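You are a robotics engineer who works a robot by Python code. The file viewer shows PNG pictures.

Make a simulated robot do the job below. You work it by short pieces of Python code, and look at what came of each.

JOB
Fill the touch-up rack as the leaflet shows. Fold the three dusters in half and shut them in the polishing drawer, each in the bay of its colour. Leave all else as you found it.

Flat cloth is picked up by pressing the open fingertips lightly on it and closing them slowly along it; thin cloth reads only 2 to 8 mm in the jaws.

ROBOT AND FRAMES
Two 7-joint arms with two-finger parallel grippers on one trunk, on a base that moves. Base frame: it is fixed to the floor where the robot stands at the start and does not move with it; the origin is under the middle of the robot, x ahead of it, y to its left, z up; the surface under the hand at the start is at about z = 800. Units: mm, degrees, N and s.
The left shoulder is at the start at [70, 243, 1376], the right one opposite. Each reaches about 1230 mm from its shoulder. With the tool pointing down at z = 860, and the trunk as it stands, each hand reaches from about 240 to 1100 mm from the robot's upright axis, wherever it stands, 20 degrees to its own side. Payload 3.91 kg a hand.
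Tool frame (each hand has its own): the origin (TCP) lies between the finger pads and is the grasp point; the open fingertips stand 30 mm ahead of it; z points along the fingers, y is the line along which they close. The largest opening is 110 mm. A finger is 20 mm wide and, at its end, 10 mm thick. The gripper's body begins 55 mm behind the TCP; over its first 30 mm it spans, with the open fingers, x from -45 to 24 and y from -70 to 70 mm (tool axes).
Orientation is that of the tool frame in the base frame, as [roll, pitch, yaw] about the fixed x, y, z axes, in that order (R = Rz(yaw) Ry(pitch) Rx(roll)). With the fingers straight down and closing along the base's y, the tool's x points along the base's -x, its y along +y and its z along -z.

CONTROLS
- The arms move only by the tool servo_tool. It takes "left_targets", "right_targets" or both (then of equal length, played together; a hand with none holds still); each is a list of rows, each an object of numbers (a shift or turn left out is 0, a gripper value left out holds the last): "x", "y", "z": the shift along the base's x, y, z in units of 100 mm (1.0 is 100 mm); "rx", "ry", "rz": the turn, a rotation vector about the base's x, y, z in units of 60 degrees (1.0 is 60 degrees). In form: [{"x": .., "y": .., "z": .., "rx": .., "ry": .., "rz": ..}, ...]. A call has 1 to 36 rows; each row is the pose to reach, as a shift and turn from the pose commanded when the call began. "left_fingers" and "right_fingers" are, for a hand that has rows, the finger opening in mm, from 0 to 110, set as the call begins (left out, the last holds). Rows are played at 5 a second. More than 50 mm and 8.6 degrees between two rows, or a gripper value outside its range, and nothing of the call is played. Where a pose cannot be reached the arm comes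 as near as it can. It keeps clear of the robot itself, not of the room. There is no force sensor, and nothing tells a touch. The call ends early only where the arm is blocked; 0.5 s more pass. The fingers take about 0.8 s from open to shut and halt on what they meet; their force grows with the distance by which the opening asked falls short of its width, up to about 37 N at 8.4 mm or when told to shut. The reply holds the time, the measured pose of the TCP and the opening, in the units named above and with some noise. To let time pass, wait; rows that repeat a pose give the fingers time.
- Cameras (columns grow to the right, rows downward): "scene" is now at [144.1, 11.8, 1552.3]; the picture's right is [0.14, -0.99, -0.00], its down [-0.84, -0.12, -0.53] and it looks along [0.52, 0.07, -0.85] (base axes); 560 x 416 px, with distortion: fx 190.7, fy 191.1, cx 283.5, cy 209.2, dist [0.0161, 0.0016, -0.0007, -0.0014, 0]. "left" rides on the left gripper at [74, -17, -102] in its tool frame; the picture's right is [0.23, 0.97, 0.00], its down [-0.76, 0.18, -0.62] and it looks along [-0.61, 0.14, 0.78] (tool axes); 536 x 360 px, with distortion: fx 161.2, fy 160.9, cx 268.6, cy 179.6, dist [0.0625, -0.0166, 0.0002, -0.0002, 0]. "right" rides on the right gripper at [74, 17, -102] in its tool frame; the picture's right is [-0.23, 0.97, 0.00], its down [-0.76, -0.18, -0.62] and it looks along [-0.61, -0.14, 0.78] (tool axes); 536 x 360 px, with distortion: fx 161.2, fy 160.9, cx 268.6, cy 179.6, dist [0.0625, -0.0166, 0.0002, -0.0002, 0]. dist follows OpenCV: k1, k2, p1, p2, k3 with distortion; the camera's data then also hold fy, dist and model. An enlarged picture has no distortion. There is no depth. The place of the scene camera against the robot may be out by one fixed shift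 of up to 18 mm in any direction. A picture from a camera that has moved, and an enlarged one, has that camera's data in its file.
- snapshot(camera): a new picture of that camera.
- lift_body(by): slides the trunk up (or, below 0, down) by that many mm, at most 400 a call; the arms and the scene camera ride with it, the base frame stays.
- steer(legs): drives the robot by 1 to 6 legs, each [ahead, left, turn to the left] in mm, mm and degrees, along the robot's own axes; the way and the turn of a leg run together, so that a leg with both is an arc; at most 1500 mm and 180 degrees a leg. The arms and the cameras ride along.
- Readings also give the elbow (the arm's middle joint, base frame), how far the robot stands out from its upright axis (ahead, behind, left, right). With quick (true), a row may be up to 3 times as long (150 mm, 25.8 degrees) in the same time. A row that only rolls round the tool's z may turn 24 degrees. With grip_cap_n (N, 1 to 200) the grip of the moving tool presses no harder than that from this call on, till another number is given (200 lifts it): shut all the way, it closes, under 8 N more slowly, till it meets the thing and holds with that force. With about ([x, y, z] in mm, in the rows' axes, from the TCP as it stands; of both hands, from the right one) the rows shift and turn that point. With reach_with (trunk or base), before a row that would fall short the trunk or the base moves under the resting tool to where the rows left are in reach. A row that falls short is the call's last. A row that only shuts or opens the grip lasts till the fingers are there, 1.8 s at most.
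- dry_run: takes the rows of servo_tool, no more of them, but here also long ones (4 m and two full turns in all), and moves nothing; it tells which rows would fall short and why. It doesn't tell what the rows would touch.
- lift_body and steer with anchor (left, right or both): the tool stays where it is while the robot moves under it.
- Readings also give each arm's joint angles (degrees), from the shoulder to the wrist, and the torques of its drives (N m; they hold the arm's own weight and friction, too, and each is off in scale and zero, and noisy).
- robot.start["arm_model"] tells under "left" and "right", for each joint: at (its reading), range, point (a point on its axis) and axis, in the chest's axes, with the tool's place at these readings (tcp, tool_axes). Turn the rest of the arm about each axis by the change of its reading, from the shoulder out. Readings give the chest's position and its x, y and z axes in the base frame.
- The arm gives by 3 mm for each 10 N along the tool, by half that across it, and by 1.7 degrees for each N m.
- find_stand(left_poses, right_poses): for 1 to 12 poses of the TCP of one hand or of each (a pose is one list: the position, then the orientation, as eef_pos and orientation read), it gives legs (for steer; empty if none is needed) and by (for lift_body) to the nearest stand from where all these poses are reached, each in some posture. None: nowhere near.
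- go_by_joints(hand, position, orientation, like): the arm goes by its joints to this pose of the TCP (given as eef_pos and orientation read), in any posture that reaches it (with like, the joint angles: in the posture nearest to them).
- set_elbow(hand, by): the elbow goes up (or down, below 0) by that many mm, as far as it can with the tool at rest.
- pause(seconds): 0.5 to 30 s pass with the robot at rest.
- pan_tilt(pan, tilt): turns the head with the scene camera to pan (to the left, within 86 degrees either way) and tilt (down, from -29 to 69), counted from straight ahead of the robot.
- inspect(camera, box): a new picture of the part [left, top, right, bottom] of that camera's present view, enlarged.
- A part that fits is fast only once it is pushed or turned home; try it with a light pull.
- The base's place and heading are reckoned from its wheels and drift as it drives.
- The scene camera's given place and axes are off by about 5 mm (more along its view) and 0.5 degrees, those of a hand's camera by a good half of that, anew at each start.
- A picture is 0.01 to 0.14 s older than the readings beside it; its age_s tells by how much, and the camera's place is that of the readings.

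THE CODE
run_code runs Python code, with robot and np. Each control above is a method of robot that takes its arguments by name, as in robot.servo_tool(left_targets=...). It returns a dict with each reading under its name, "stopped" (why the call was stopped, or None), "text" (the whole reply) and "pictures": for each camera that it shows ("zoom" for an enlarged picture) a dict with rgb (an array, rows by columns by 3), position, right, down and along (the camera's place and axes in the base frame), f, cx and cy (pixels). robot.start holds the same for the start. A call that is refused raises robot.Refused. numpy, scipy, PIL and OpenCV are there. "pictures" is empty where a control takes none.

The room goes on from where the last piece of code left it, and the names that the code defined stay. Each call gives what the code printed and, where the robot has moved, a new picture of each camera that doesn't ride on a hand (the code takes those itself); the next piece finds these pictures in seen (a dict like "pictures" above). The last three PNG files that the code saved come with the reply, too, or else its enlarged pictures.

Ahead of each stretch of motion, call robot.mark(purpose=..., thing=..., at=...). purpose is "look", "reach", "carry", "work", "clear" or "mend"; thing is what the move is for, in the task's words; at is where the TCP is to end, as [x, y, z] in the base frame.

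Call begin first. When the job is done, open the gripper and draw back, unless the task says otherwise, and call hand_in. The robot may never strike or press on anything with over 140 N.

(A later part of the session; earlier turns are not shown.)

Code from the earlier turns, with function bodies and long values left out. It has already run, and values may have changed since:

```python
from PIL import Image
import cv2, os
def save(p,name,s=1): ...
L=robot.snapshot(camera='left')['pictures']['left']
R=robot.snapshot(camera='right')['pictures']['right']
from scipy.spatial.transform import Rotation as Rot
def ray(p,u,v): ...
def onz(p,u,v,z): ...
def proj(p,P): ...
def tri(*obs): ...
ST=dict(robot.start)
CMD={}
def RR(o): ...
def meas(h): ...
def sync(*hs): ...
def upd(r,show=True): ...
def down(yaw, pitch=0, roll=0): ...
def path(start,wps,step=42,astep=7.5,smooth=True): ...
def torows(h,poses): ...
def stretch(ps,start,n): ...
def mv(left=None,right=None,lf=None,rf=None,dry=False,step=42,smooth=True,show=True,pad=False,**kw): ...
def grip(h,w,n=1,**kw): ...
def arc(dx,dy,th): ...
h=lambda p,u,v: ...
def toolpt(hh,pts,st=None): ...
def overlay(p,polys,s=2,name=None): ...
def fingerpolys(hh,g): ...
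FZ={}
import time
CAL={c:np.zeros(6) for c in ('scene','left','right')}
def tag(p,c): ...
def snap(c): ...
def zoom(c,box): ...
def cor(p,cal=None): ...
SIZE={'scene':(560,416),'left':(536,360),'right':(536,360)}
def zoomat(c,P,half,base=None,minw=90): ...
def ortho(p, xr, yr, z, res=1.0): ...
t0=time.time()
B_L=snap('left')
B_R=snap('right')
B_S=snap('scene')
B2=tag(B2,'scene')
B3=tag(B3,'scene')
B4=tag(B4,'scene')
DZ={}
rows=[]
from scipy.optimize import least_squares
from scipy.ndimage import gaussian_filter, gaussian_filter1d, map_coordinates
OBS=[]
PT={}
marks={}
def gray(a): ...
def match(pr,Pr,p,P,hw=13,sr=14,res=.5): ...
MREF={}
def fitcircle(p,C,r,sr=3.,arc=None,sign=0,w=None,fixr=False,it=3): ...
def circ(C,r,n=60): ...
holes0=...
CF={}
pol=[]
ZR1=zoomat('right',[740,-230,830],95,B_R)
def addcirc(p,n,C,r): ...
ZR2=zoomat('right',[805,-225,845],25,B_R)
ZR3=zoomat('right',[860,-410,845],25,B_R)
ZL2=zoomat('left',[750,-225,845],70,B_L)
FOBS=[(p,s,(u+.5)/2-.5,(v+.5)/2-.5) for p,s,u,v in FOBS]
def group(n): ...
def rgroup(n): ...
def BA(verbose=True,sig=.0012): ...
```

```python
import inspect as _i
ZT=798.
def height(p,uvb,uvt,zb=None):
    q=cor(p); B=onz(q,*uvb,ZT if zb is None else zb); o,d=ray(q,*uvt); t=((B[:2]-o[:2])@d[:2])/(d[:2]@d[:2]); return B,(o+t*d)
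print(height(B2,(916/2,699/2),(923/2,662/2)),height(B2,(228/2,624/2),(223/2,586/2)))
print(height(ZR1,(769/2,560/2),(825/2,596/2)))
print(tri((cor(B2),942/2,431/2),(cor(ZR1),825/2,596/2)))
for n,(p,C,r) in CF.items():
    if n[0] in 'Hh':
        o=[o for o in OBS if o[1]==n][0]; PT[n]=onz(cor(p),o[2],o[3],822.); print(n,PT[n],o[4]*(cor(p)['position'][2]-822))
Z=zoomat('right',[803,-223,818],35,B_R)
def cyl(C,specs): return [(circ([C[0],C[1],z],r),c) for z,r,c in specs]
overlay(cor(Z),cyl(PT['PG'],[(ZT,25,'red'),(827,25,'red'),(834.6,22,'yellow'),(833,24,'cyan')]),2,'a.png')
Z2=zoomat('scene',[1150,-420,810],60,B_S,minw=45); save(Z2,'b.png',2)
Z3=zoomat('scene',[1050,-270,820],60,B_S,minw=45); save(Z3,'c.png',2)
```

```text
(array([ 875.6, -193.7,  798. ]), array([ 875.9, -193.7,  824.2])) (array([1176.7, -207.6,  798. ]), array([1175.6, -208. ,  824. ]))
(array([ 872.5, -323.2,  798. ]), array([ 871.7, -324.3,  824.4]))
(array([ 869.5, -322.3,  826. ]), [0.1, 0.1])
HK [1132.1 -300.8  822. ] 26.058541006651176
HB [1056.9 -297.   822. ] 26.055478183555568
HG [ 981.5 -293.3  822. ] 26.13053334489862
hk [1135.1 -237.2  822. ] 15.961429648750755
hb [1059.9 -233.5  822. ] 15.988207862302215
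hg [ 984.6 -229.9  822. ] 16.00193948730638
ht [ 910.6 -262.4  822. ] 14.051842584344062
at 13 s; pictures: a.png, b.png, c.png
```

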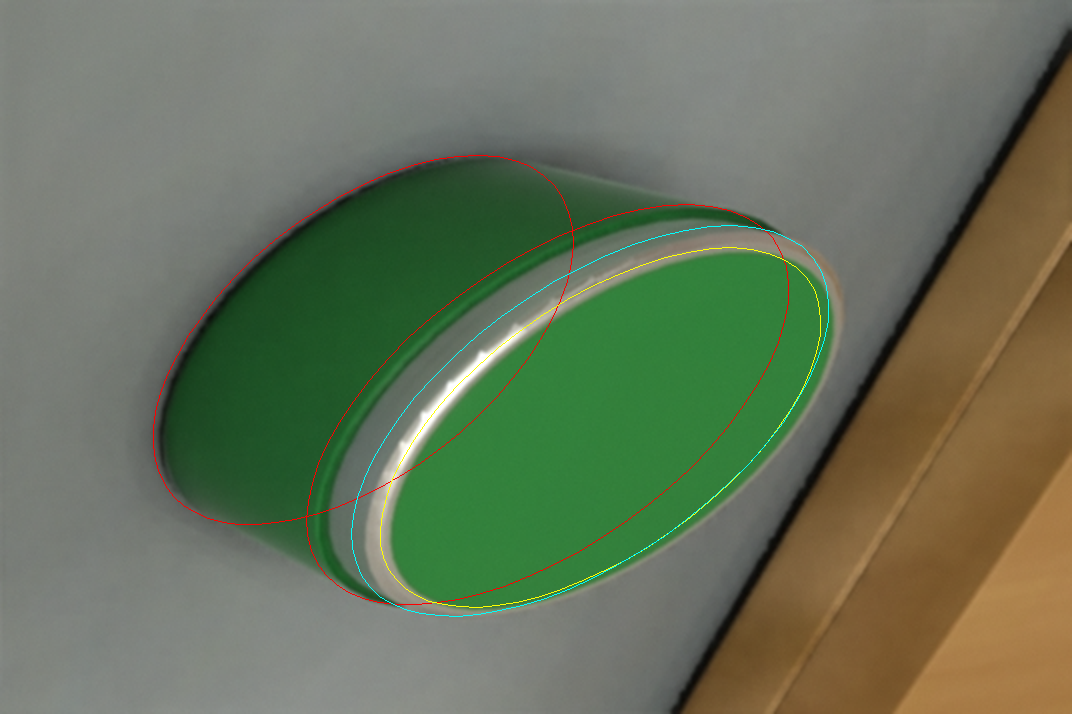

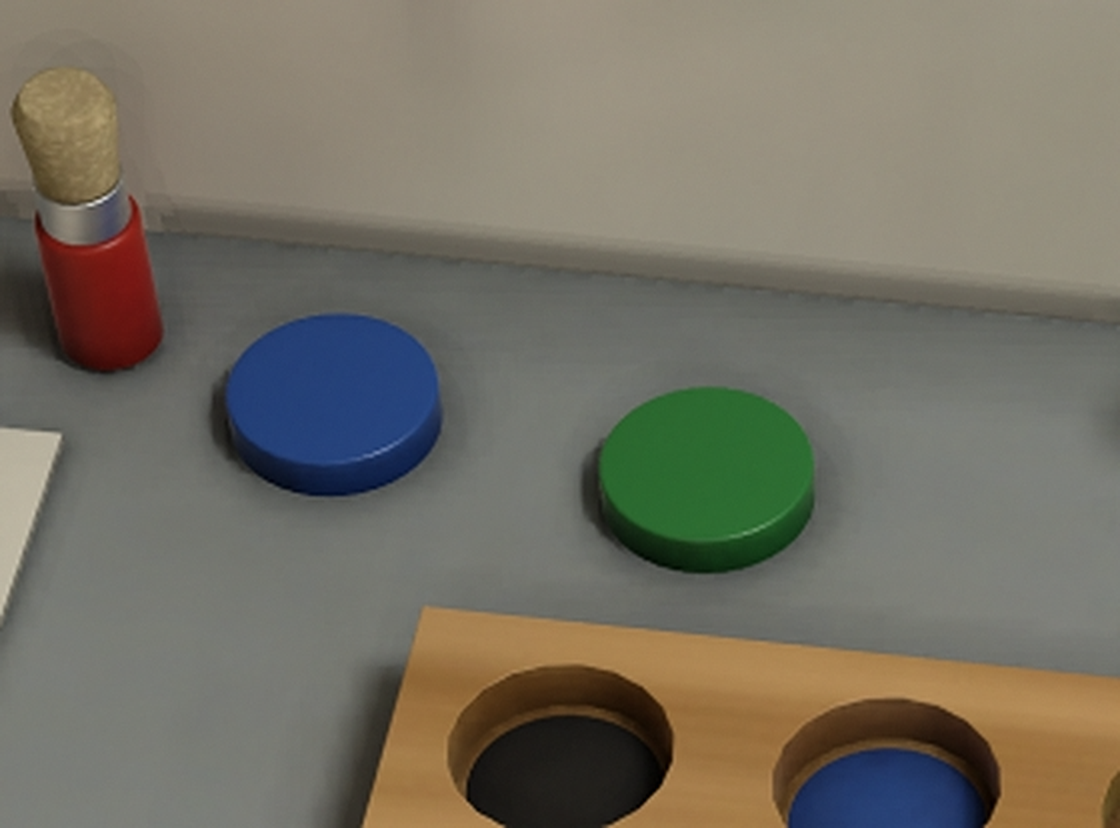

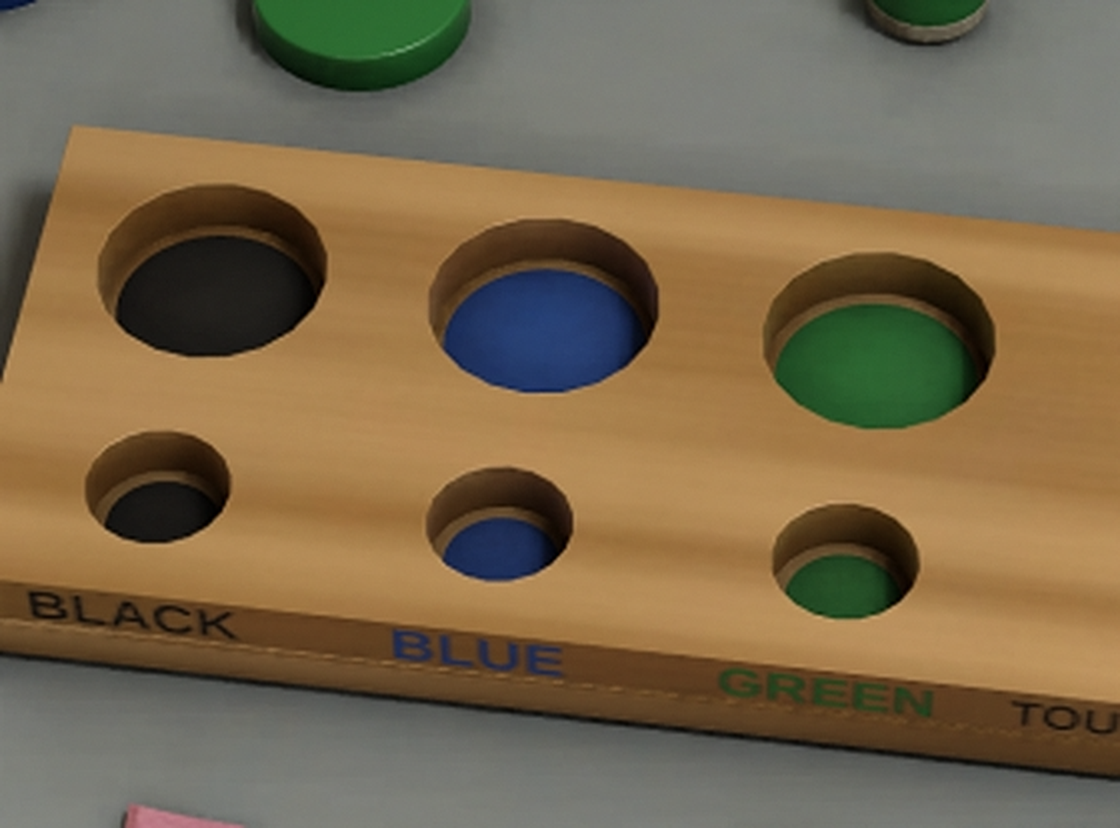

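```python
for n in PT:
    if n[0] in 'Hh':
        o=[o for o in OBS if o[1]==n][0]; PT[n]=onz(cor(o[0]),o[2],o[3],824.5)
# rack corner ties the rack's height to the hand camera
OBS.append((B2,'Hcorner',942/2,431/2,None)); OBS.append((ZR1,'Hcorner',825/2,596/2,None)); PT['Hcorner']=np.array([869.5,-322.3,825.])
HD=-92.8
D0=down(HD)
RAD={'P':22.05,'H':26.,'h':15.95,'ht':14.}
WV={'PG':[1,0,1],'PB':[1,1,0],'PK':[1,1,1]}
def observe(c,names,cloth=True,minq=.55,add=True):
    base=snap(c); pol=[]; W,H=SIZE[c]
    for n in names:
        P=PT[n]; r=RAD[rgroup(n)]; uv=proj(cor(base),P)
        if not(0<uv[0]<W and 0<uv[1]<H): continue
        z=zoomat(c,P,r+3,base,minw=60)
        try: C,r2,q=fitcircle(z,P,r,sr=2.5,w=WV.get(n[:2],[1,1,1]))
        except Exception as e: print(n,'fail'); continue
        ok=q>minq and abs(r2-r)<.8
        with np.printoptions(precision=2): print(' ',n,'d',(C-P)[:2],'r',round(r2,2),'q',round(q,2),'' if ok else 'skip')
        if ok:
            pol.append((circ(C,r2),'red'))
            if add: addcirc(z,n,C,r2)
    if cloth:
        k=0
        for dn in('white','pink','orange'):
            ns=[n for n in MREF if n.startswith(dn)]
            uv=proj(cor(base),np.array([PT[n] for n in ns])); dep=(np.array([PT[n] for n in ns])-base['position'])@base['along']
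            ns=[n for n,a,d in zip(ns,uv,dep) if 30<a[0]<W-30 and 10<a[1]<190 and d>60 and np.linalg.norm(PT[n]-base['position'])<420]
            if not ns: continue
            PP=np.array([PT[n] for n in ns]); z=zoomat(c,(PP.max(0)+PP.min(0))/2,np.ptp(PP,axis=0).max()/2+25,base)
            for n in ns:
                pr,uv=MREF[n]; Pr=onz(cor(pr),uv[0],uv[1],PT[n][2]); Q,s=match(pr,Pr,z,PT[n],sr=4)
                if Q is not None and s>.93:
                    uv=proj(cor(z),Q); OBS.append((z,n,uv[0],uv[1],None)); k+=1
        print('  cloth marks',k)
    overlay(cor(base),pol,2,'a.png'); return base
robot.mark(purpose='reach',thing='green pot',at=[803,-223,848])
mv(right=[([760,-205,925],D0),([803.5,-223,890],D0)],rf=72)
b=observe('right',['PG','PB','PK','ht','hg','HG','hb','HB'])
```

```text
t 15.8 stopped None
  left [1262.6, 98.1, 1021.4] [-179.9, -0.2, 87.3] gap 110.1 elbow [1669.2, 393.6, 1198.3] err [ 1.3 -0.5 -1.1]
  right [800.3, -223.2, 891.4] [-179.8, -0.1, 87.2] gap 72.1 elbow [719.5, 261.7, 964.1] err [-3.2 -0.2  1.4]
  PG d [0.18 0.06] r 22.09 q 1.0 
  PB d [-0.73 -0.11] r 22.06 q 1.0 
  PK d [-1.12  0.23] r 22.51 q 0.32 skip
  ht d [ 1.06 -0.03] r 13.82 q 0.97 
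  hg d [1.78 0.2 ] r 15.88 q 1.0 
  HG d [1.22 0.34] r 25.73 q 0.97 
  HB d [1.41 0.03] r 25.52 q 0.6 
  cloth marks 5
at 16 s; pictures: scene, a.png
```

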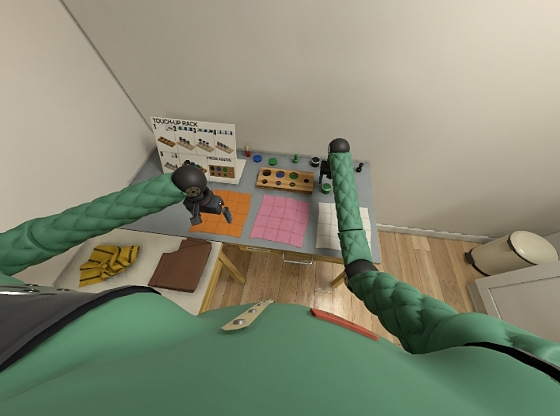

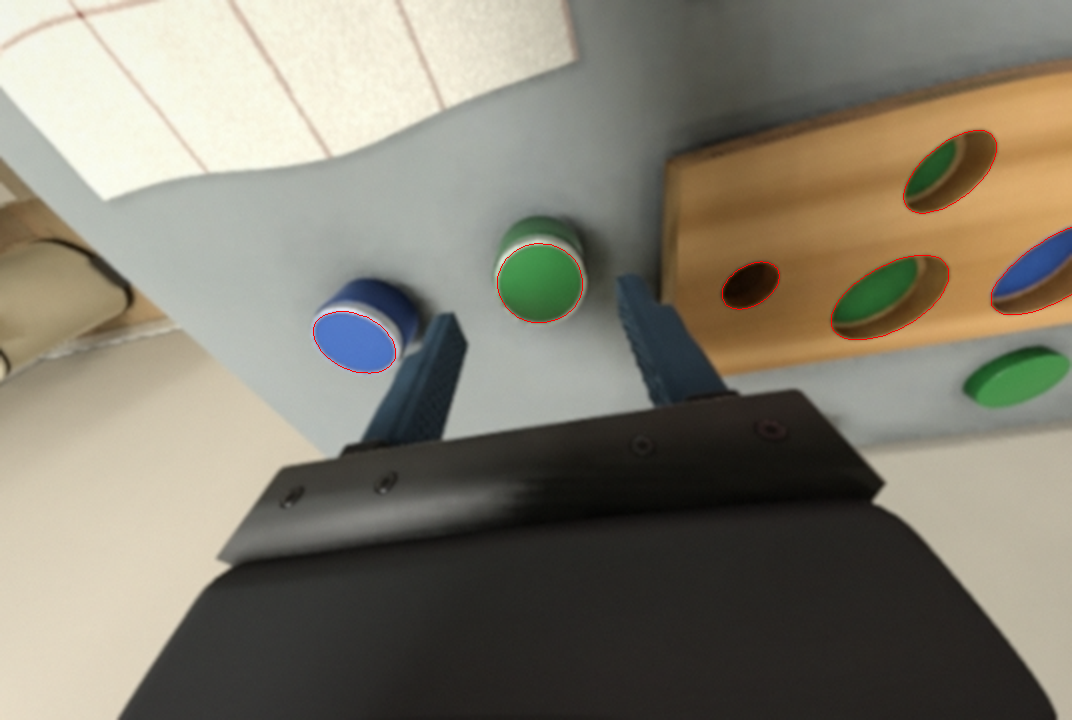

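```python
def camM(p):
    M=np.array([p['right'],p['down'],p['along']]).T; U,_,Vt=np.linalg.svd(M); return U@Vt
L['tool']=(np.array(robot.start['left_eef_pos']),RR(robot.start['left_orientation']))
R['tool']=(np.array(robot.start['right_eef_pos']),RR(robot.start['right_orientation']))
b2=snap('left')
with np.printoptions(precision=3):
    for n,p in (('L',L),('BL',B_L),('b2',b2),('R',R),('BR',B_R),('b',b)):
        t,q=p['tool']; print(n,p['position'],q.inv().apply(p['position']-t),Rot.from_matrix(q.inv().as_matrix()@camM(p)).as_euler('xyz',degrees=True))
    for i in range(3):
        r=robot.snapshot(camera='right'); print(r['pictures']['right']['position'],r['pictures']['right']['along'],r.get('right_eef_pos'),r['text'][:100])
    print(ST['chest position'],ST['chest axes'],ST['robot x, y, heading'],ST['right_joint angles'],seen['scene']['position'],B_S['position'])
```

```text
L [ 779.   227.7 1016.8] [  74.608  -16.57  -102.67 ] [-38.533   0.092  76.897]
BL [1247.6  172.8 1125.4] [  73.831  -17.18  -102.643] [-38.576  -0.058  77.103]
b2 [1250.5  172.1 1123.9] [  73.705  -15.751 -102.216] [-38.722   0.064  76.932]
R [ 673.7 -327.9  972. ] [  72.485   16.096 -101.976] [-38.611   0.108 103.116]
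BR [ 595.3  -92.2 1042.4] [  73.796   16.742 -104.101] [-38.572  -0.022 103.148]
b [ 822.4 -150.8  994.8] [  73.573   18.176 -103.336] [-38.524   0.046 103.062]
[ 822.4 -150.8  994.8] [-0.172 -0.598 -0.783] None taken
[ 822.4 -150.8  994.8] [-0.172 -0.598 -0.783] None taken
[ 822.4 -150.8  994.8] [-0.172 -0.598 -0.783] None taken
[959.7, 553.6, 1446.0] [[-0.0482, -0.9988, -0.0067], [0.9988, -0.0482, -0.0033], [0.003, -0.0069, 1.0]] [954.1, 568.3, -92.8] [22.8, -1.6, -11.6, 86.1, 3.2, -108.5, 12.4] [ 964.5  422.1 1622.7] [ 961.9  423.2 1622.8]
at 16 s; pictures: none, as the robot has not moved
```

```python
MT={'left':(np.array([73.7,-16.8,-102.4]),Rot.from_euler('xyz',[-38.58,0,76.93],degrees=True)),'right':(np.array([73.7,16.8,-102.4]),Rot.from_euler('xyz',[-38.58,0,103.07],degrees=True))}
def toolof(p):
    t,m=MT[p['cam']]; q=Rot.from_matrix(camM(p))*m.inv(); return np.array(p['position'])-q.apply(t),q
def tag(p,c):
    p=dict(p); p['cam']=c
    if c!='scene': p['tool']=toolof(p)
    return p
for p,*_ in FOBS: p['tool']=toolof(p)
BA()
t,q=toolof(b); print('tool',t,q.as_euler('xyz',degrees=True),'cmd',CMD['right'][0])
```

```text
scene [-7.07  0.01  0.9  -0.2  -0.07  0.09] sd [3.16 3.07 1.28 0.19 0.18 0.09]
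left [ 1.14  1.15 -2.32 -0.18 -0.03  0.21] sd [0.39 0.55 1.03 0.17 0.11 0.09]
right [ 0.98 -1.42  2.23  0.25 -0.14  0.23] sd [0.43 0.67 1.03 0.23 0.13 0.1 ]
{'cloth': (np.float64(801.3), np.float64(1.1)), 'pot': (np.float64(836.8), np.float64(1.3)), 'rack': (np.float64(826.8), np.float64(1.3))} {'H': np.float64(25.74), 'P': np.float64(21.95), 'h': np.float64(15.84), 'ht': np.float64(13.85)} [ 9.51 55.47 29.8 ]
rms 0.3528273753917927 worst [('PK', 'right', np.float64(1.3)), ('white3', 'left', np.float64(1.1)), ('white9', 'left', np.float64(1.0)), ('white12', 'left', np.float64(0.9))] finger 0.3114230950056083
HB [1056.14 -294.09  826.59] sd [0.66 1.22 1.33]
HG [ 981.22 -290.24  826.74] sd [0.6  1.14 1.31]
HK [1130.89 -297.59  826.79] sd [0.73 1.36 1.35]
Hcorner [ 869.08 -322.91  826.86] sd [0.63 1.24 1.33]
PB [ 690.3  -228.84  836.79] sd [0.73 0.87 1.26]
PG [ 803.43 -222.81  836.84] sd [0.42 0.78 1.26]
PK [ 860.69 -413.51  836.68] sd [0.7  1.44 1.31]
hb [1059.18 -230.57  826.77] sd [0.63 1.17 1.35]
hg [ 984.38 -227.04  826.83] sd [0.58 1.01 1.31]
hk [1133.95 -234.2   826.77] sd [0.69 1.22 1.35]
ht [ 910.77 -259.59  826.8 ] sd [0.52 1.01 1.31]
tool [ 801.8 -223.3  892.3] [-179.9   -0.1   87.2] cmd [ 803.5 -223.   890. ]
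at 16 s; pictures: none, as the robot has not moved
```

```python
ZT=800.5
def tsync(*hs):
    for h_ in hs:
        t=toolof(snap(h_))
        with np.printoptions(precision=2): print(' true',h_,t[0],t[1].as_euler('xyz',degrees=True),'off',t[0]-CMD[h_][0],np.degrees((t[1]*CMD[h_][1].inv()).as_rotvec()))
        CMD[h_]=t
def tshow(h_):
    t=toolof(snap(h_))
    with np.printoptions(precision=2): print(' true',h_,t[0],'off',t[0]-CMD[h_][0],np.degrees((t[1]*CMD[h_][1].inv()).as_rotvec()))
    return t
tsync('right')
P=PT['PG']
mv(right=[([P[0],P[1],850],D0,25)],show=False); tshow('right'); print(snap('left')['position'],snap('scene')['position'])
grip('right',0); tshow('right'); print(snap('left')['position'],snap('scene')['position'])
def held(c,n,P,r,w,sr=2.5,arc=None):
    z=zoomat(c,P,r+6,minw=60); C,r2,q=fitcircle(z,P,r,sr=sr,w=w,arc=arc)
    t,Q=z['tool']; o=cor(z)['position']; C2=o+(C-o)*r/r2
    with np.printoptions(precision=2): print(' held',n,'C',C,'r',round(r2,2),'q',round(q,2),'by radius',C2,'from TCP',C-t)
    return z,C,r2
z,C,r2=held('right','PG',P,21.95,WV['PG']); overlay(cor(z),[(circ(C,r2),'red')],2,'a.png')
```

```text
true right [ 801.79 -223.32  892.26] [-179.86   -0.14   87.21] off [-1.71 -0.32  2.26] [0.15 0.14 0.01]
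 true right [ 804.68 -222.03  850.08] off [1.25 0.77 0.08] [-0.19 -0.46  0.02]
[1250.5  172.1 1123.9] [ 964.6  422.2 1622.7]
grip right 0 -> 48.5 None
 true right [ 803.15 -221.95  848.72] off [-0.28  0.86 -1.28] [-0.01 -0.28  0.1 ]
[1250.5  172.  1123.9] [ 964.6  422.1 1622.7]
 held PG C [ 803.07 -222.95  836.84] r 21.79 q 1.0 by radius [ 802.92 -223.49  836.02] from TCP [ -0.08  -1.01 -11.88]
at 18 s; pictures: scene, a.png
```

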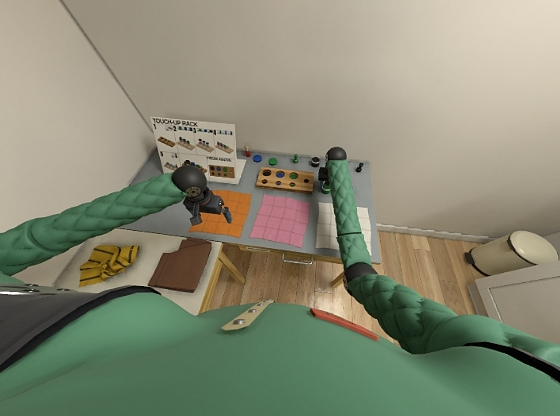

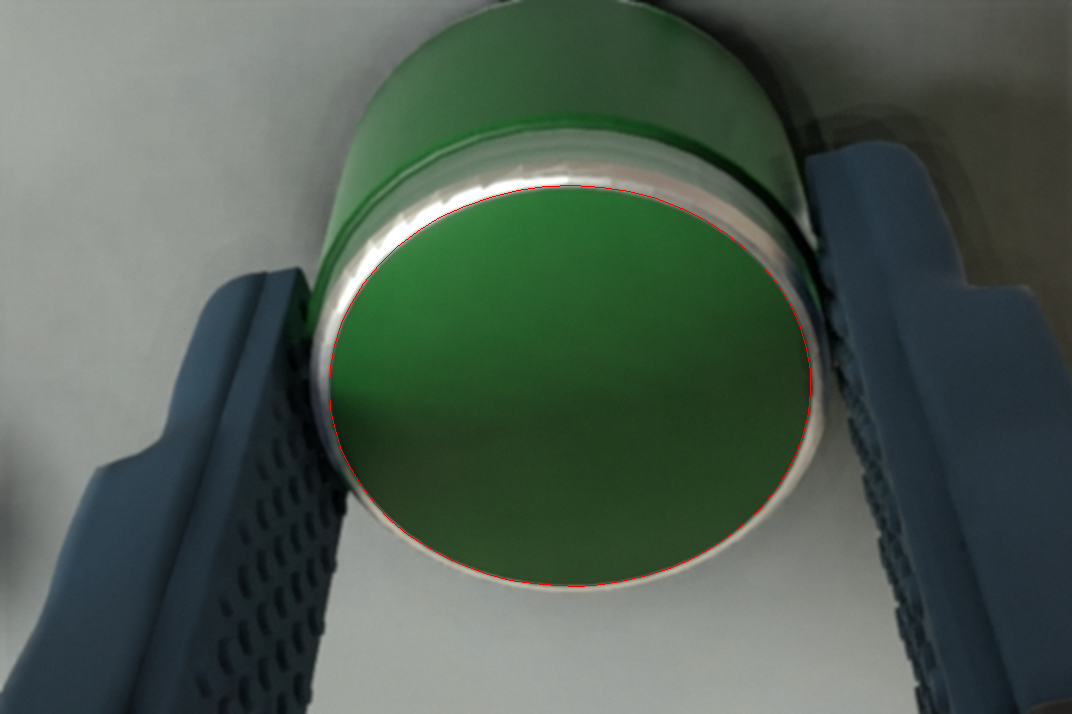

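```python
addcirc(z,'PG',C,r2)
OFF=C-z['tool'][0]
H_=PT['HG']; T=np.array([H_[0]-OFF[0],H_[1]-OFF[1],0])
robot.mark(purpose='carry',thing='green pot',at=[T[0],T[1],859])
p0=CMD['right'][0]
mv(right=[(p0+[5,-2,45],D0,30),(T+[-20,8,903],D0),(T+[0,0,889],D0,20)],show=False); tshow('right')
b=observe('right',['ht','hg','HG','hb','HB','hk','HK','PK','PB'])
z,C,r2=held('right','PG',b['tool'][0]+OFF,21.95,WV['PG'])
zz=zoomat('right',PT['HG'],35); overlay(cor(zz),[(circ(PT['HG'],25.75),'red'),(circ(C+[0,0,-36],24.5),'yellow')],2,'b.png')
```

```text
true right [ 979.99 -287.64  891.39] off [-1.3   1.59  2.39] [ 0.02 -0.25 -0.06]
  ht d [-1.48  1.3 ] r 13.91 q 1.0 
  hg d [-1.04  1.17] r 15.98 q 0.98 
  HG d [-1.15  0.95] r 25.86 q 0.39 skip
  hb d [0.02 0.73] r 15.88 q 0.94 
  HB d [-0.36  0.87] r 25.79 q 0.92 
  hk d [1.19 0.48] r 15.93 q 0.67 
  HK d [0.54 0.48] r 25.81 q 1.0 
  PK d [-0.86 -0.09] r 21.75 q 0.43 skip
  cloth marks 0
 held PG C [ 979.9  -288.65  879.51] r 21.79 q 1.0 by radius [ 979.75 -289.17  878.71] from TCP [ -0.09  -1.01 -11.88]
at 21 s; pictures: scene, a.png, b.png
```

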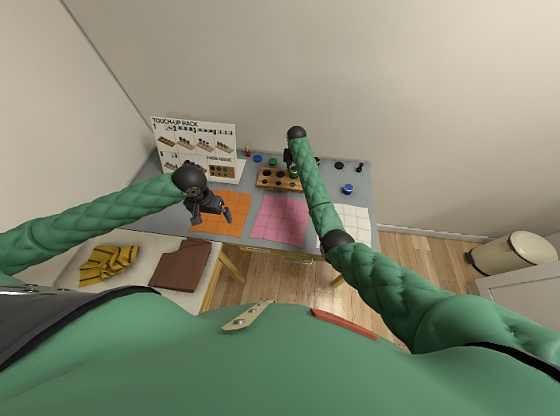

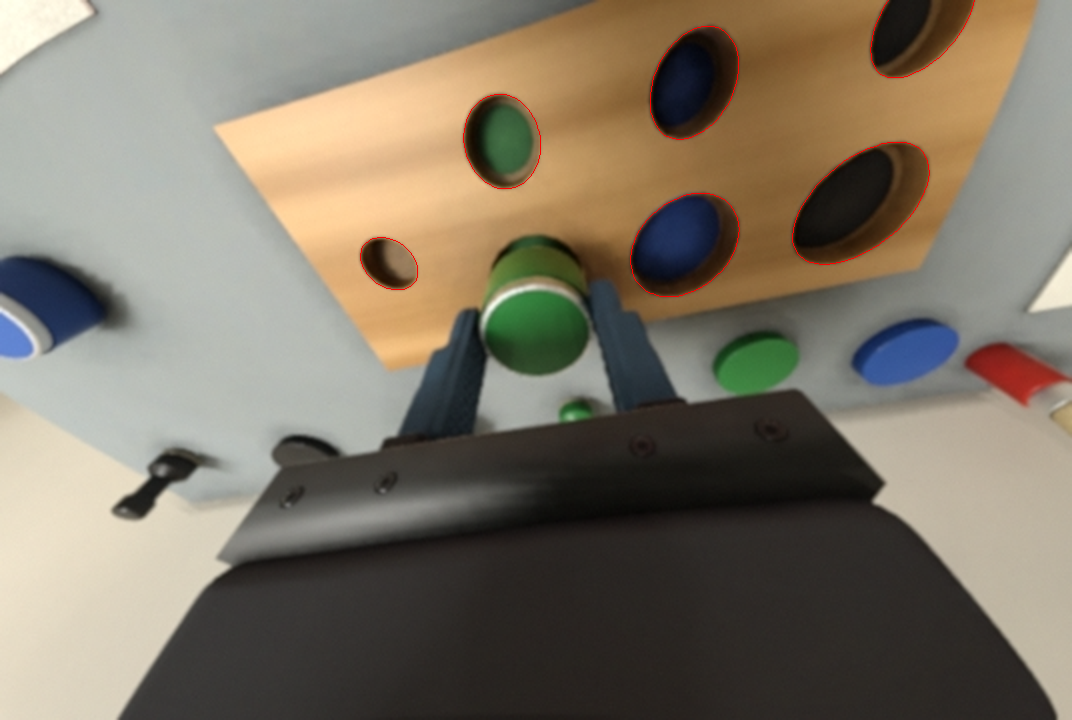

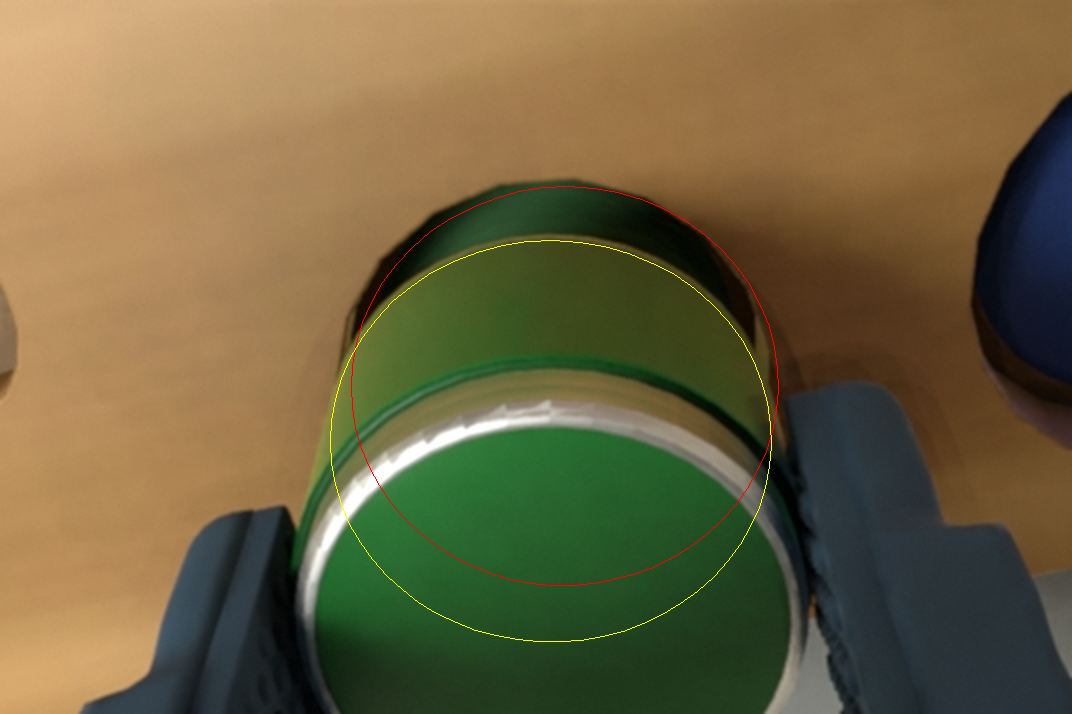

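```python
BA()
b=observe('right',['ht','hg','HG','hb','HB'],cloth=False,add=False)
z,C,r2=held('right','PG',b['tool'][0]+[0,-1,-12.5],21.9,WV['PG'])
zz=zoomat('right',PT['HG'],35); overlay(cor(zz),[(circ(PT['HG'],25.75),'red'),(circ(C+[0,0,-36],24.5),'yellow'),(circ(C+[0,0,-37],24.5),'cyan')],2,'a.png')
```

```text
scene [-6.47  0.41  0.96 -0.17 -0.09  0.11] sd [3.04 2.66 1.27 0.16 0.17 0.08]
left [ 1.2   1.14 -2.4  -0.18 -0.05  0.21] sd [0.38 0.53 1.03 0.15 0.11 0.09]
right [ 0.86 -1.5   2.03  0.22 -0.09  0.2 ] sd [0.39 0.61 1.02 0.2  0.12 0.09]
{'cloth': (np.float64(801.5), np.float64(1.1)), 'pot': (np.float64(836.9), np.float64(1.2)), 'rack': (np.float64(828.0), np.float64(1.1))} {'H': np.float64(25.65), 'P': np.float64(21.94), 'h': np.float64(15.8), 'ht': np.float64(13.79)} [ 9.52 55.51 29.8 ]
rms 0.345474064078511 worst [('PK', 'right', np.float64(1.4)), ('white9', 'left', np.float64(1.0)), ('white3', 'left', np.float64(0.9)), ('white12', 'left', np.float64(0.9))] finger 0.35301237899385285
HB [1055.64 -292.96  827.72] sd [0.47 0.83 1.16]
HG [ 980.84 -289.31  827.85] sd [0.54 0.92 1.16]
HK [1130.46 -296.58  828.01] sd [0.61 0.94 1.16]
Hcorner [ 868.88 -321.91  827.99] sd [0.58 1.02 1.17]
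PB [ 690.13 -228.74  836.95] sd [0.69 0.83 1.21]
PG [ 803.28 -222.7   836.95] sd [0.35 0.7  1.19]
PK [ 860.46 -413.31  836.87] sd [0.66 1.29 1.25]
hb [1058.83 -229.81  827.91] sd [0.48 0.76 1.15]
hg [ 983.73 -226.05  828.04] sd [0.41 0.69 1.13]
hk [1133.58 -233.42  828.  ] sd [0.59 0.87 1.16]
ht [ 910.29 -258.38  828.11] sd [0.41 0.7  1.11]
  ht d [-0.3   0.43] r 13.79 q 1.0 
  hg d [-0.31  0.35] r 15.86 q 0.98 
  HG d [-0.49  0.87] r 25.42 q 0.41 skip
  hb d [-0.02  0.24] r 15.78 q 0.93 
  HB d [-0.14  0.35] r 25.63 q 0.9 
 held PG C [ 979.78 -289.08  878.89] r 21.95 q 1.0 by radius [ 979.83 -288.91  879.15] from TCP [ -0.21  -1.44 -12.5 ]
at 21 s; pictures: a.png
```

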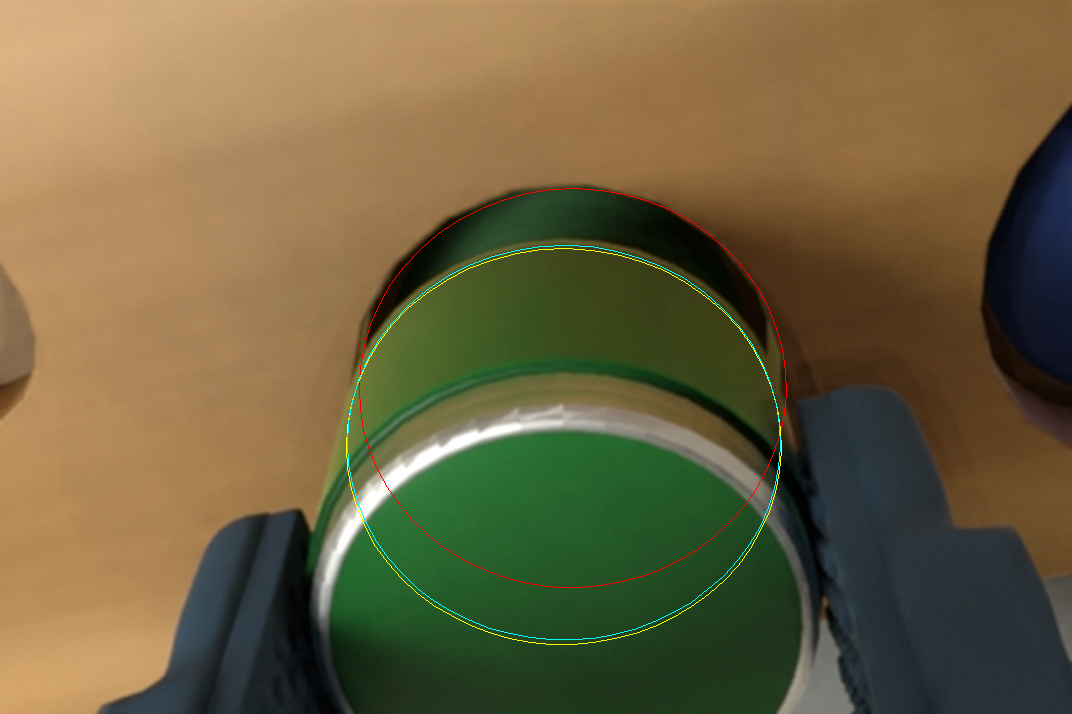

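```python
def nudge(h_,d,step=8,q=None,smooth=True):
    return mv(**{h_:[(CMD[h_][0]+np.array(d,float),q or CMD[h_][1],step)]},show=False,smooth=smooth)
OFF=np.array([-.2,-1.3,-12.4]); tgt=np.array([980.5,-289.0,0])-OFF
t=b['tool'][0]; nudge('right',[tgt[0]-t[0],tgt[1]-t[1],-11],smooth=False); t=tshow('right')[0]
e=(tgt-t)[:2]; print('left to go',e)
if np.linalg.norm(e)<.9:
    nudge('right',[e[0]*.7,e[1]*.7,859.5-t[2]],step=6,smooth=False); t=tshow('right')[0]
    z,C,r2=held('right','PG',t+OFF,21.95,WV['PG']); save(snap('right'),'a.png',2)
```

```text
true right [ 982.27 -289.48  878.02] off [ 0.27 -0.19  0.02] [ 0.01 -0.18  0.02]
left to go [-1.6  1.8]
at 22 s; pictures: scene
```

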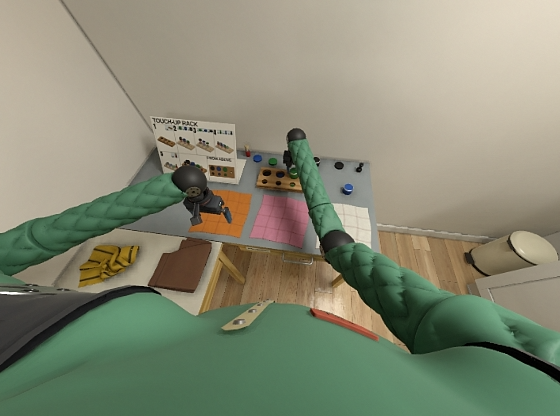

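```python
mv(right=[([tgt[0],tgt[1],878],D0),([tgt[0],tgt[1],877],D0),([tgt[0],tgt[1],859.5],D0,6)],smooth=False,show=False); t=tshow('right')[0]
z,C,r2=held('right','PG',t+OFF,21.95,WV['PG']); b=observe('right',['ht','hg','hb','HB'],cloth=False,add=False); save(zoomat('right',PT['HG'],45),'b.png',2); print(ST['right_joint torques'])
```

```text
true right [ 981.02 -287.6   862.65] off [0.32 0.1  3.15] [-0.24 -0.14 -0.04]
 held PG C [ 980.76 -289.07  850.25] r 21.97 q 1.0 by radius [ 980.79 -288.99  850.36] from TCP [ -0.26  -1.47 -12.4 ]
  ht d [ 1.47 -0.52] r 13.66 q 1.0 
  hg d [ 0.74 -0.88] r 15.7 q 0.98 
  hb d [ 0.17 -0.89] r 15.59 q 0.94 
  HB d [ 0.12 -0.07] r 25.31 q 0.89 
[34.2, -17.63, -0.42, 12.41, 1.07, -0.59, 0.05]
at 23 s; pictures: scene, a.png, b.png
```

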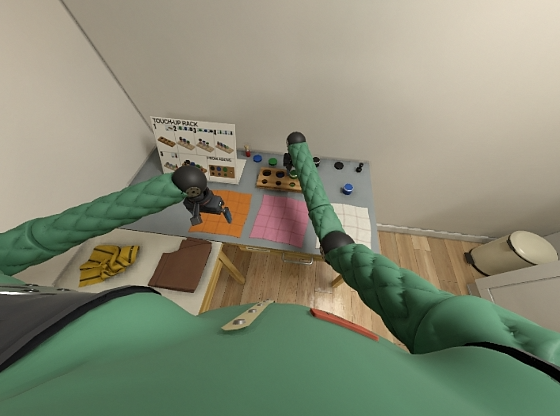

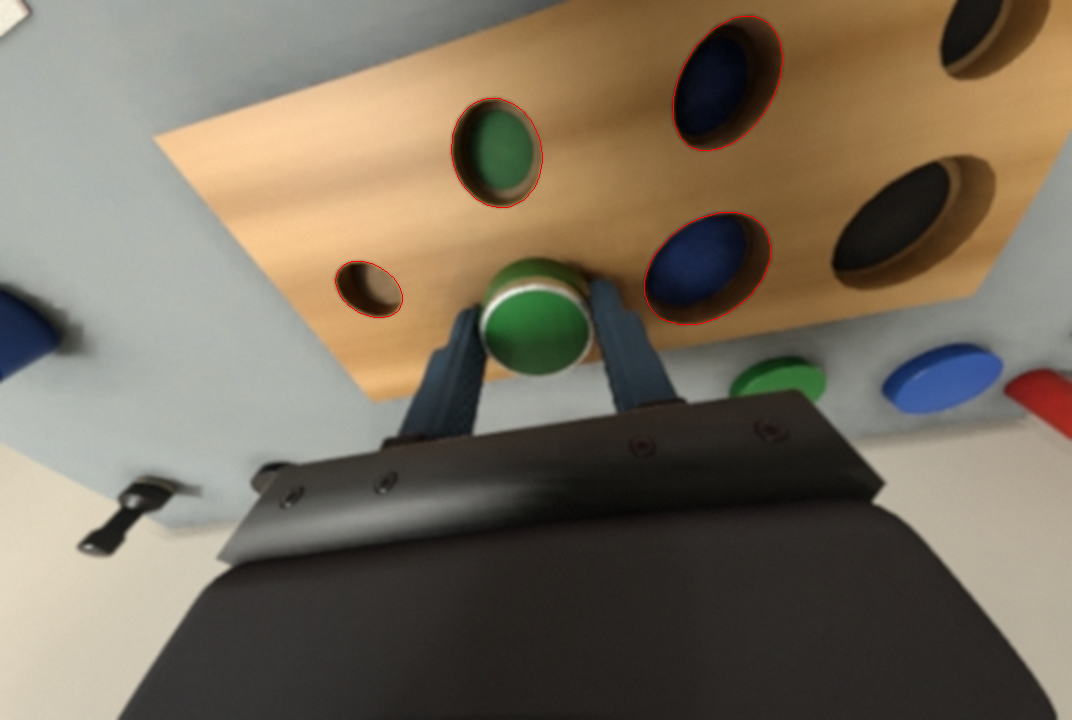

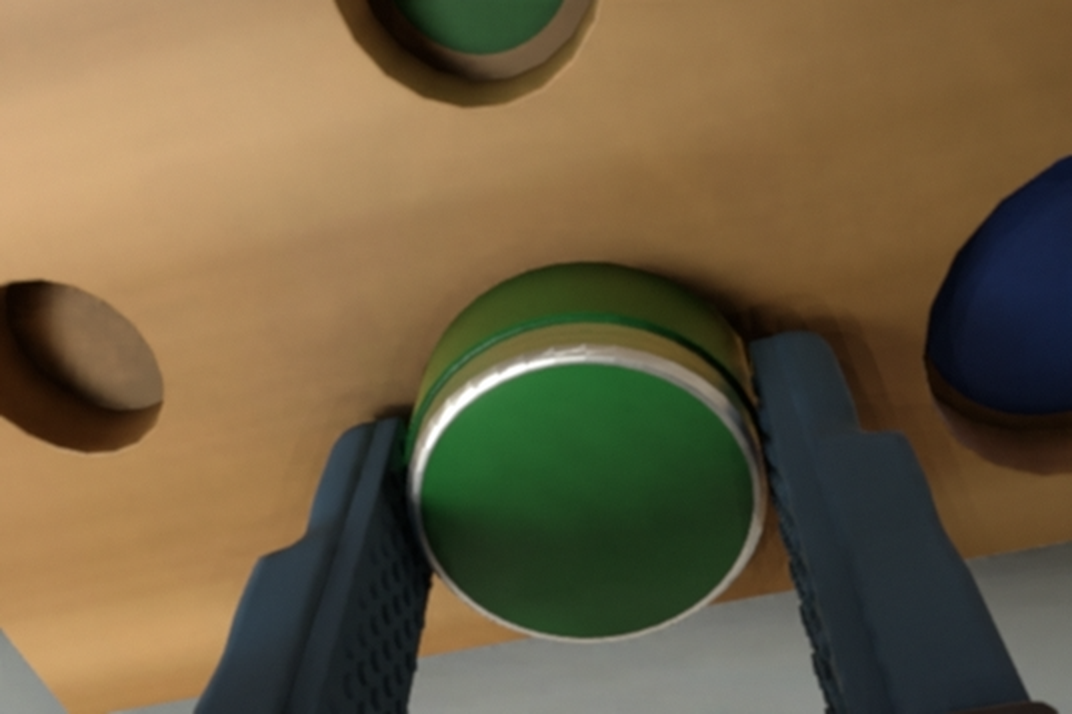

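```python
zh=zoomat('right',PT['hg']+[0,0,-10],20,minw=60)
C,r,q=fitcircle(zh,PT['hg']+[0,0,-15],12,sr=2,w=[1,0,0]); print(C,r,q)
C1,r1,q1=fitcircle(zh,PT['hg'],15.8,sr=1.5,w=[1,1,1]); print(C1,r1,q1)
overlay(cor(zh),[(circ(C,r),'red'),(circ(C1,r1),'cyan')],2,'a.png')
for n,r0,w in (('HB',23,[1,0,-1]),('HG',23,[1,-1,0]),('hb',12.5,[1,0,-1])):
    C,r,q=fitcircle(tag(Z3,'scene'),PT[n]+[0,0,-15],r0,sr=3,w=w,arc=[(190,350)]); o=cor(tag(Z3,'scene'))['position']
    C1,r1,q1=fitcircle(tag(Z3,'scene'),PT[n],RAD[n[0]],sr=3,w=[1,1,1])
    k=(C1[1]-o[1])/(C[1]-o[1]); print(n,C,r,q,C1,'depth',C1[2]-(o[2]+(C[2]-o[2])*k))
```

```text
[ 984.4 -227.   813. ] 12.730741124631221 1.0
[ 984.5 -227.   828. ] 15.693686327104508 0.9666666666666667
HB [1055.8 -295.   812.7] 22.579205365658424 0.9814814814814815 [1055.5 -293.4  827.7] depth 13.129836039730662
HG [ 980.8 -291.3  812.9] 22.535440176435582 1.0 [ 980.6 -289.6  827.9] depth 13.130893967481597
hb [1058.9 -231.5  812.9] 12.564736498149674 0.9444444444444444 [1058.6 -230.   827.9] depth 13.128231635026054
at 23 s; pictures: a.png
```

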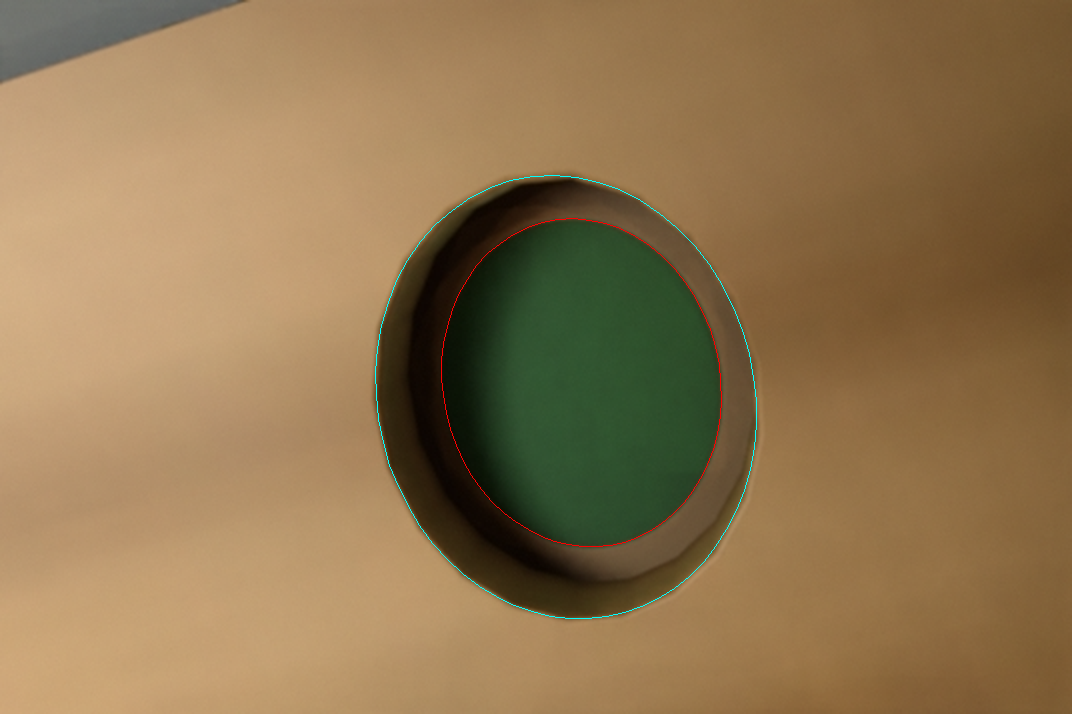

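```python
robot.mark(purpose='clear',thing='green pot',at=[981,-288,900])
grip('right',68)
P=PT['PB']; robot.mark(purpose='reach',thing='blue pot',at=[P[0],P[1],850])
p0=CMD['right'][0]
mv(right=[(p0+[0,0,45],D0,30),([P[0]+25,P[1]-4,905],D0),([P[0],P[1],885],D0,25)],show=False); tshow('right')
b=observe('right',['PB','PK','ht'])
```

```text
grip right 68 -> 67.5 None
 true right [ 691.76 -226.93  886.13] off [1.62 1.8  1.13] [-0.08 -0.19 -0.  ]
  PB d [0.72 0.13] r 21.93 q 1.0 
  PK d [1.36 1.79] r 21.54 q 0.28 skip
  ht d [ 0.54 -0.46] r 13.74 q 1.0 
  cloth marks 2
at 27 s; pictures: scene, a.png
```

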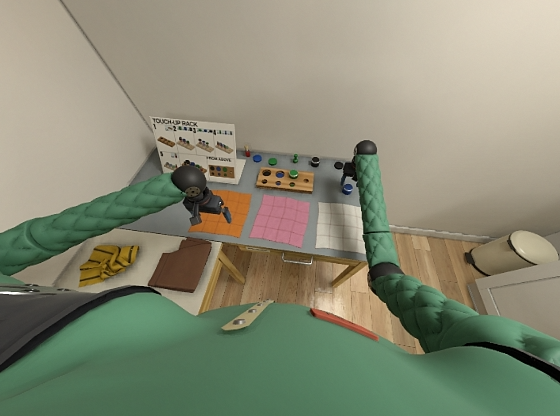

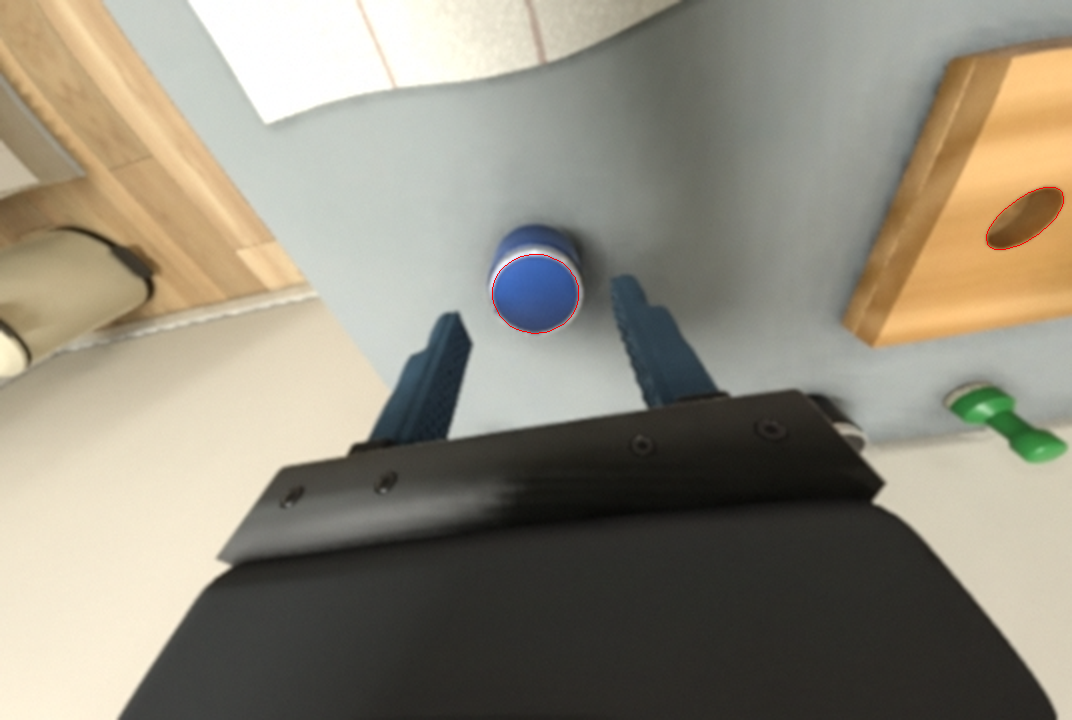

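```python
P=PT['PB']+[.6,0,0]
mv(right=[([P[0],P[1],849.5],D0,25)],show=False)
grip('right',0); t=tshow('right')[0]
z,C,r2=held('right','PB',P,21.95,WV['PB']); OFF=C-t
assert 46<ST['right_finger_gap']<51
T=np.array([PT['HB'][0]-OFF[0],PT['HB'][1]-OFF[1],0]); zin=813.8+36.4-OFF[2]
robot.mark(purpose='carry',thing='blue pot',at=[T[0],T[1],zin])
p0=CMD['right'][0]
mv(right=[(p0+[10,-2,50],D0,30),([850,-255,922],D0),(T+[-10,3,920],D0),(T+[0,0,895],D0,25),(T+[0,0,zin+19],D0,8)],show=False); t=tshow('right')[0]
b=observe('right',['hg','hb','hk','HK'],cloth=False)
z,C,r2=held('right','PB',t+OFF,21.95,WV['PB'])
zz=zoomat('right',PT['HB'],35); overlay(cor(zz),[(circ(PT['HB'],25.75),'red'),(circ(C+[0,0,-36.4],25),'yellow')],2,'b.png'); print(PT['HB'])
```

```text
grip right 0 -> 48.8 None
 true right [ 690.13 -228.18  848.94] off [-0.6   0.56 -0.56] [ 0.12 -0.    0.01]
 held PB C [ 689.95 -229.53  836.95] r 21.81 q 1.0 by radius [ 689.81 -230.02  836.21] from TCP [ -0.18  -1.36 -11.99]
 true right [1056.98 -290.45  881.23] off [1.16 1.15 0.04] [-0.2  -0.38 -0.01]
  hg d [ 1.36 -0.33] r 15.77 q 1.0 
  hb d [ 0.83 -0.4 ] r 15.77 q 0.97 
  hk d [ 1.12 -0.46] r 15.69 q 0.96 
  HK d [0.92 0.06] r 25.45 q 0.86 
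 held PB C [1056.9  -291.92  869.24] r 21.85 q 1.0 by radius [1056.8  -292.27  868.71] from TCP [ -0.08  -1.47 -11.99]
[1055.6 -293.   827.7]
at 33 s; pictures: scene, a.png, b.png
```

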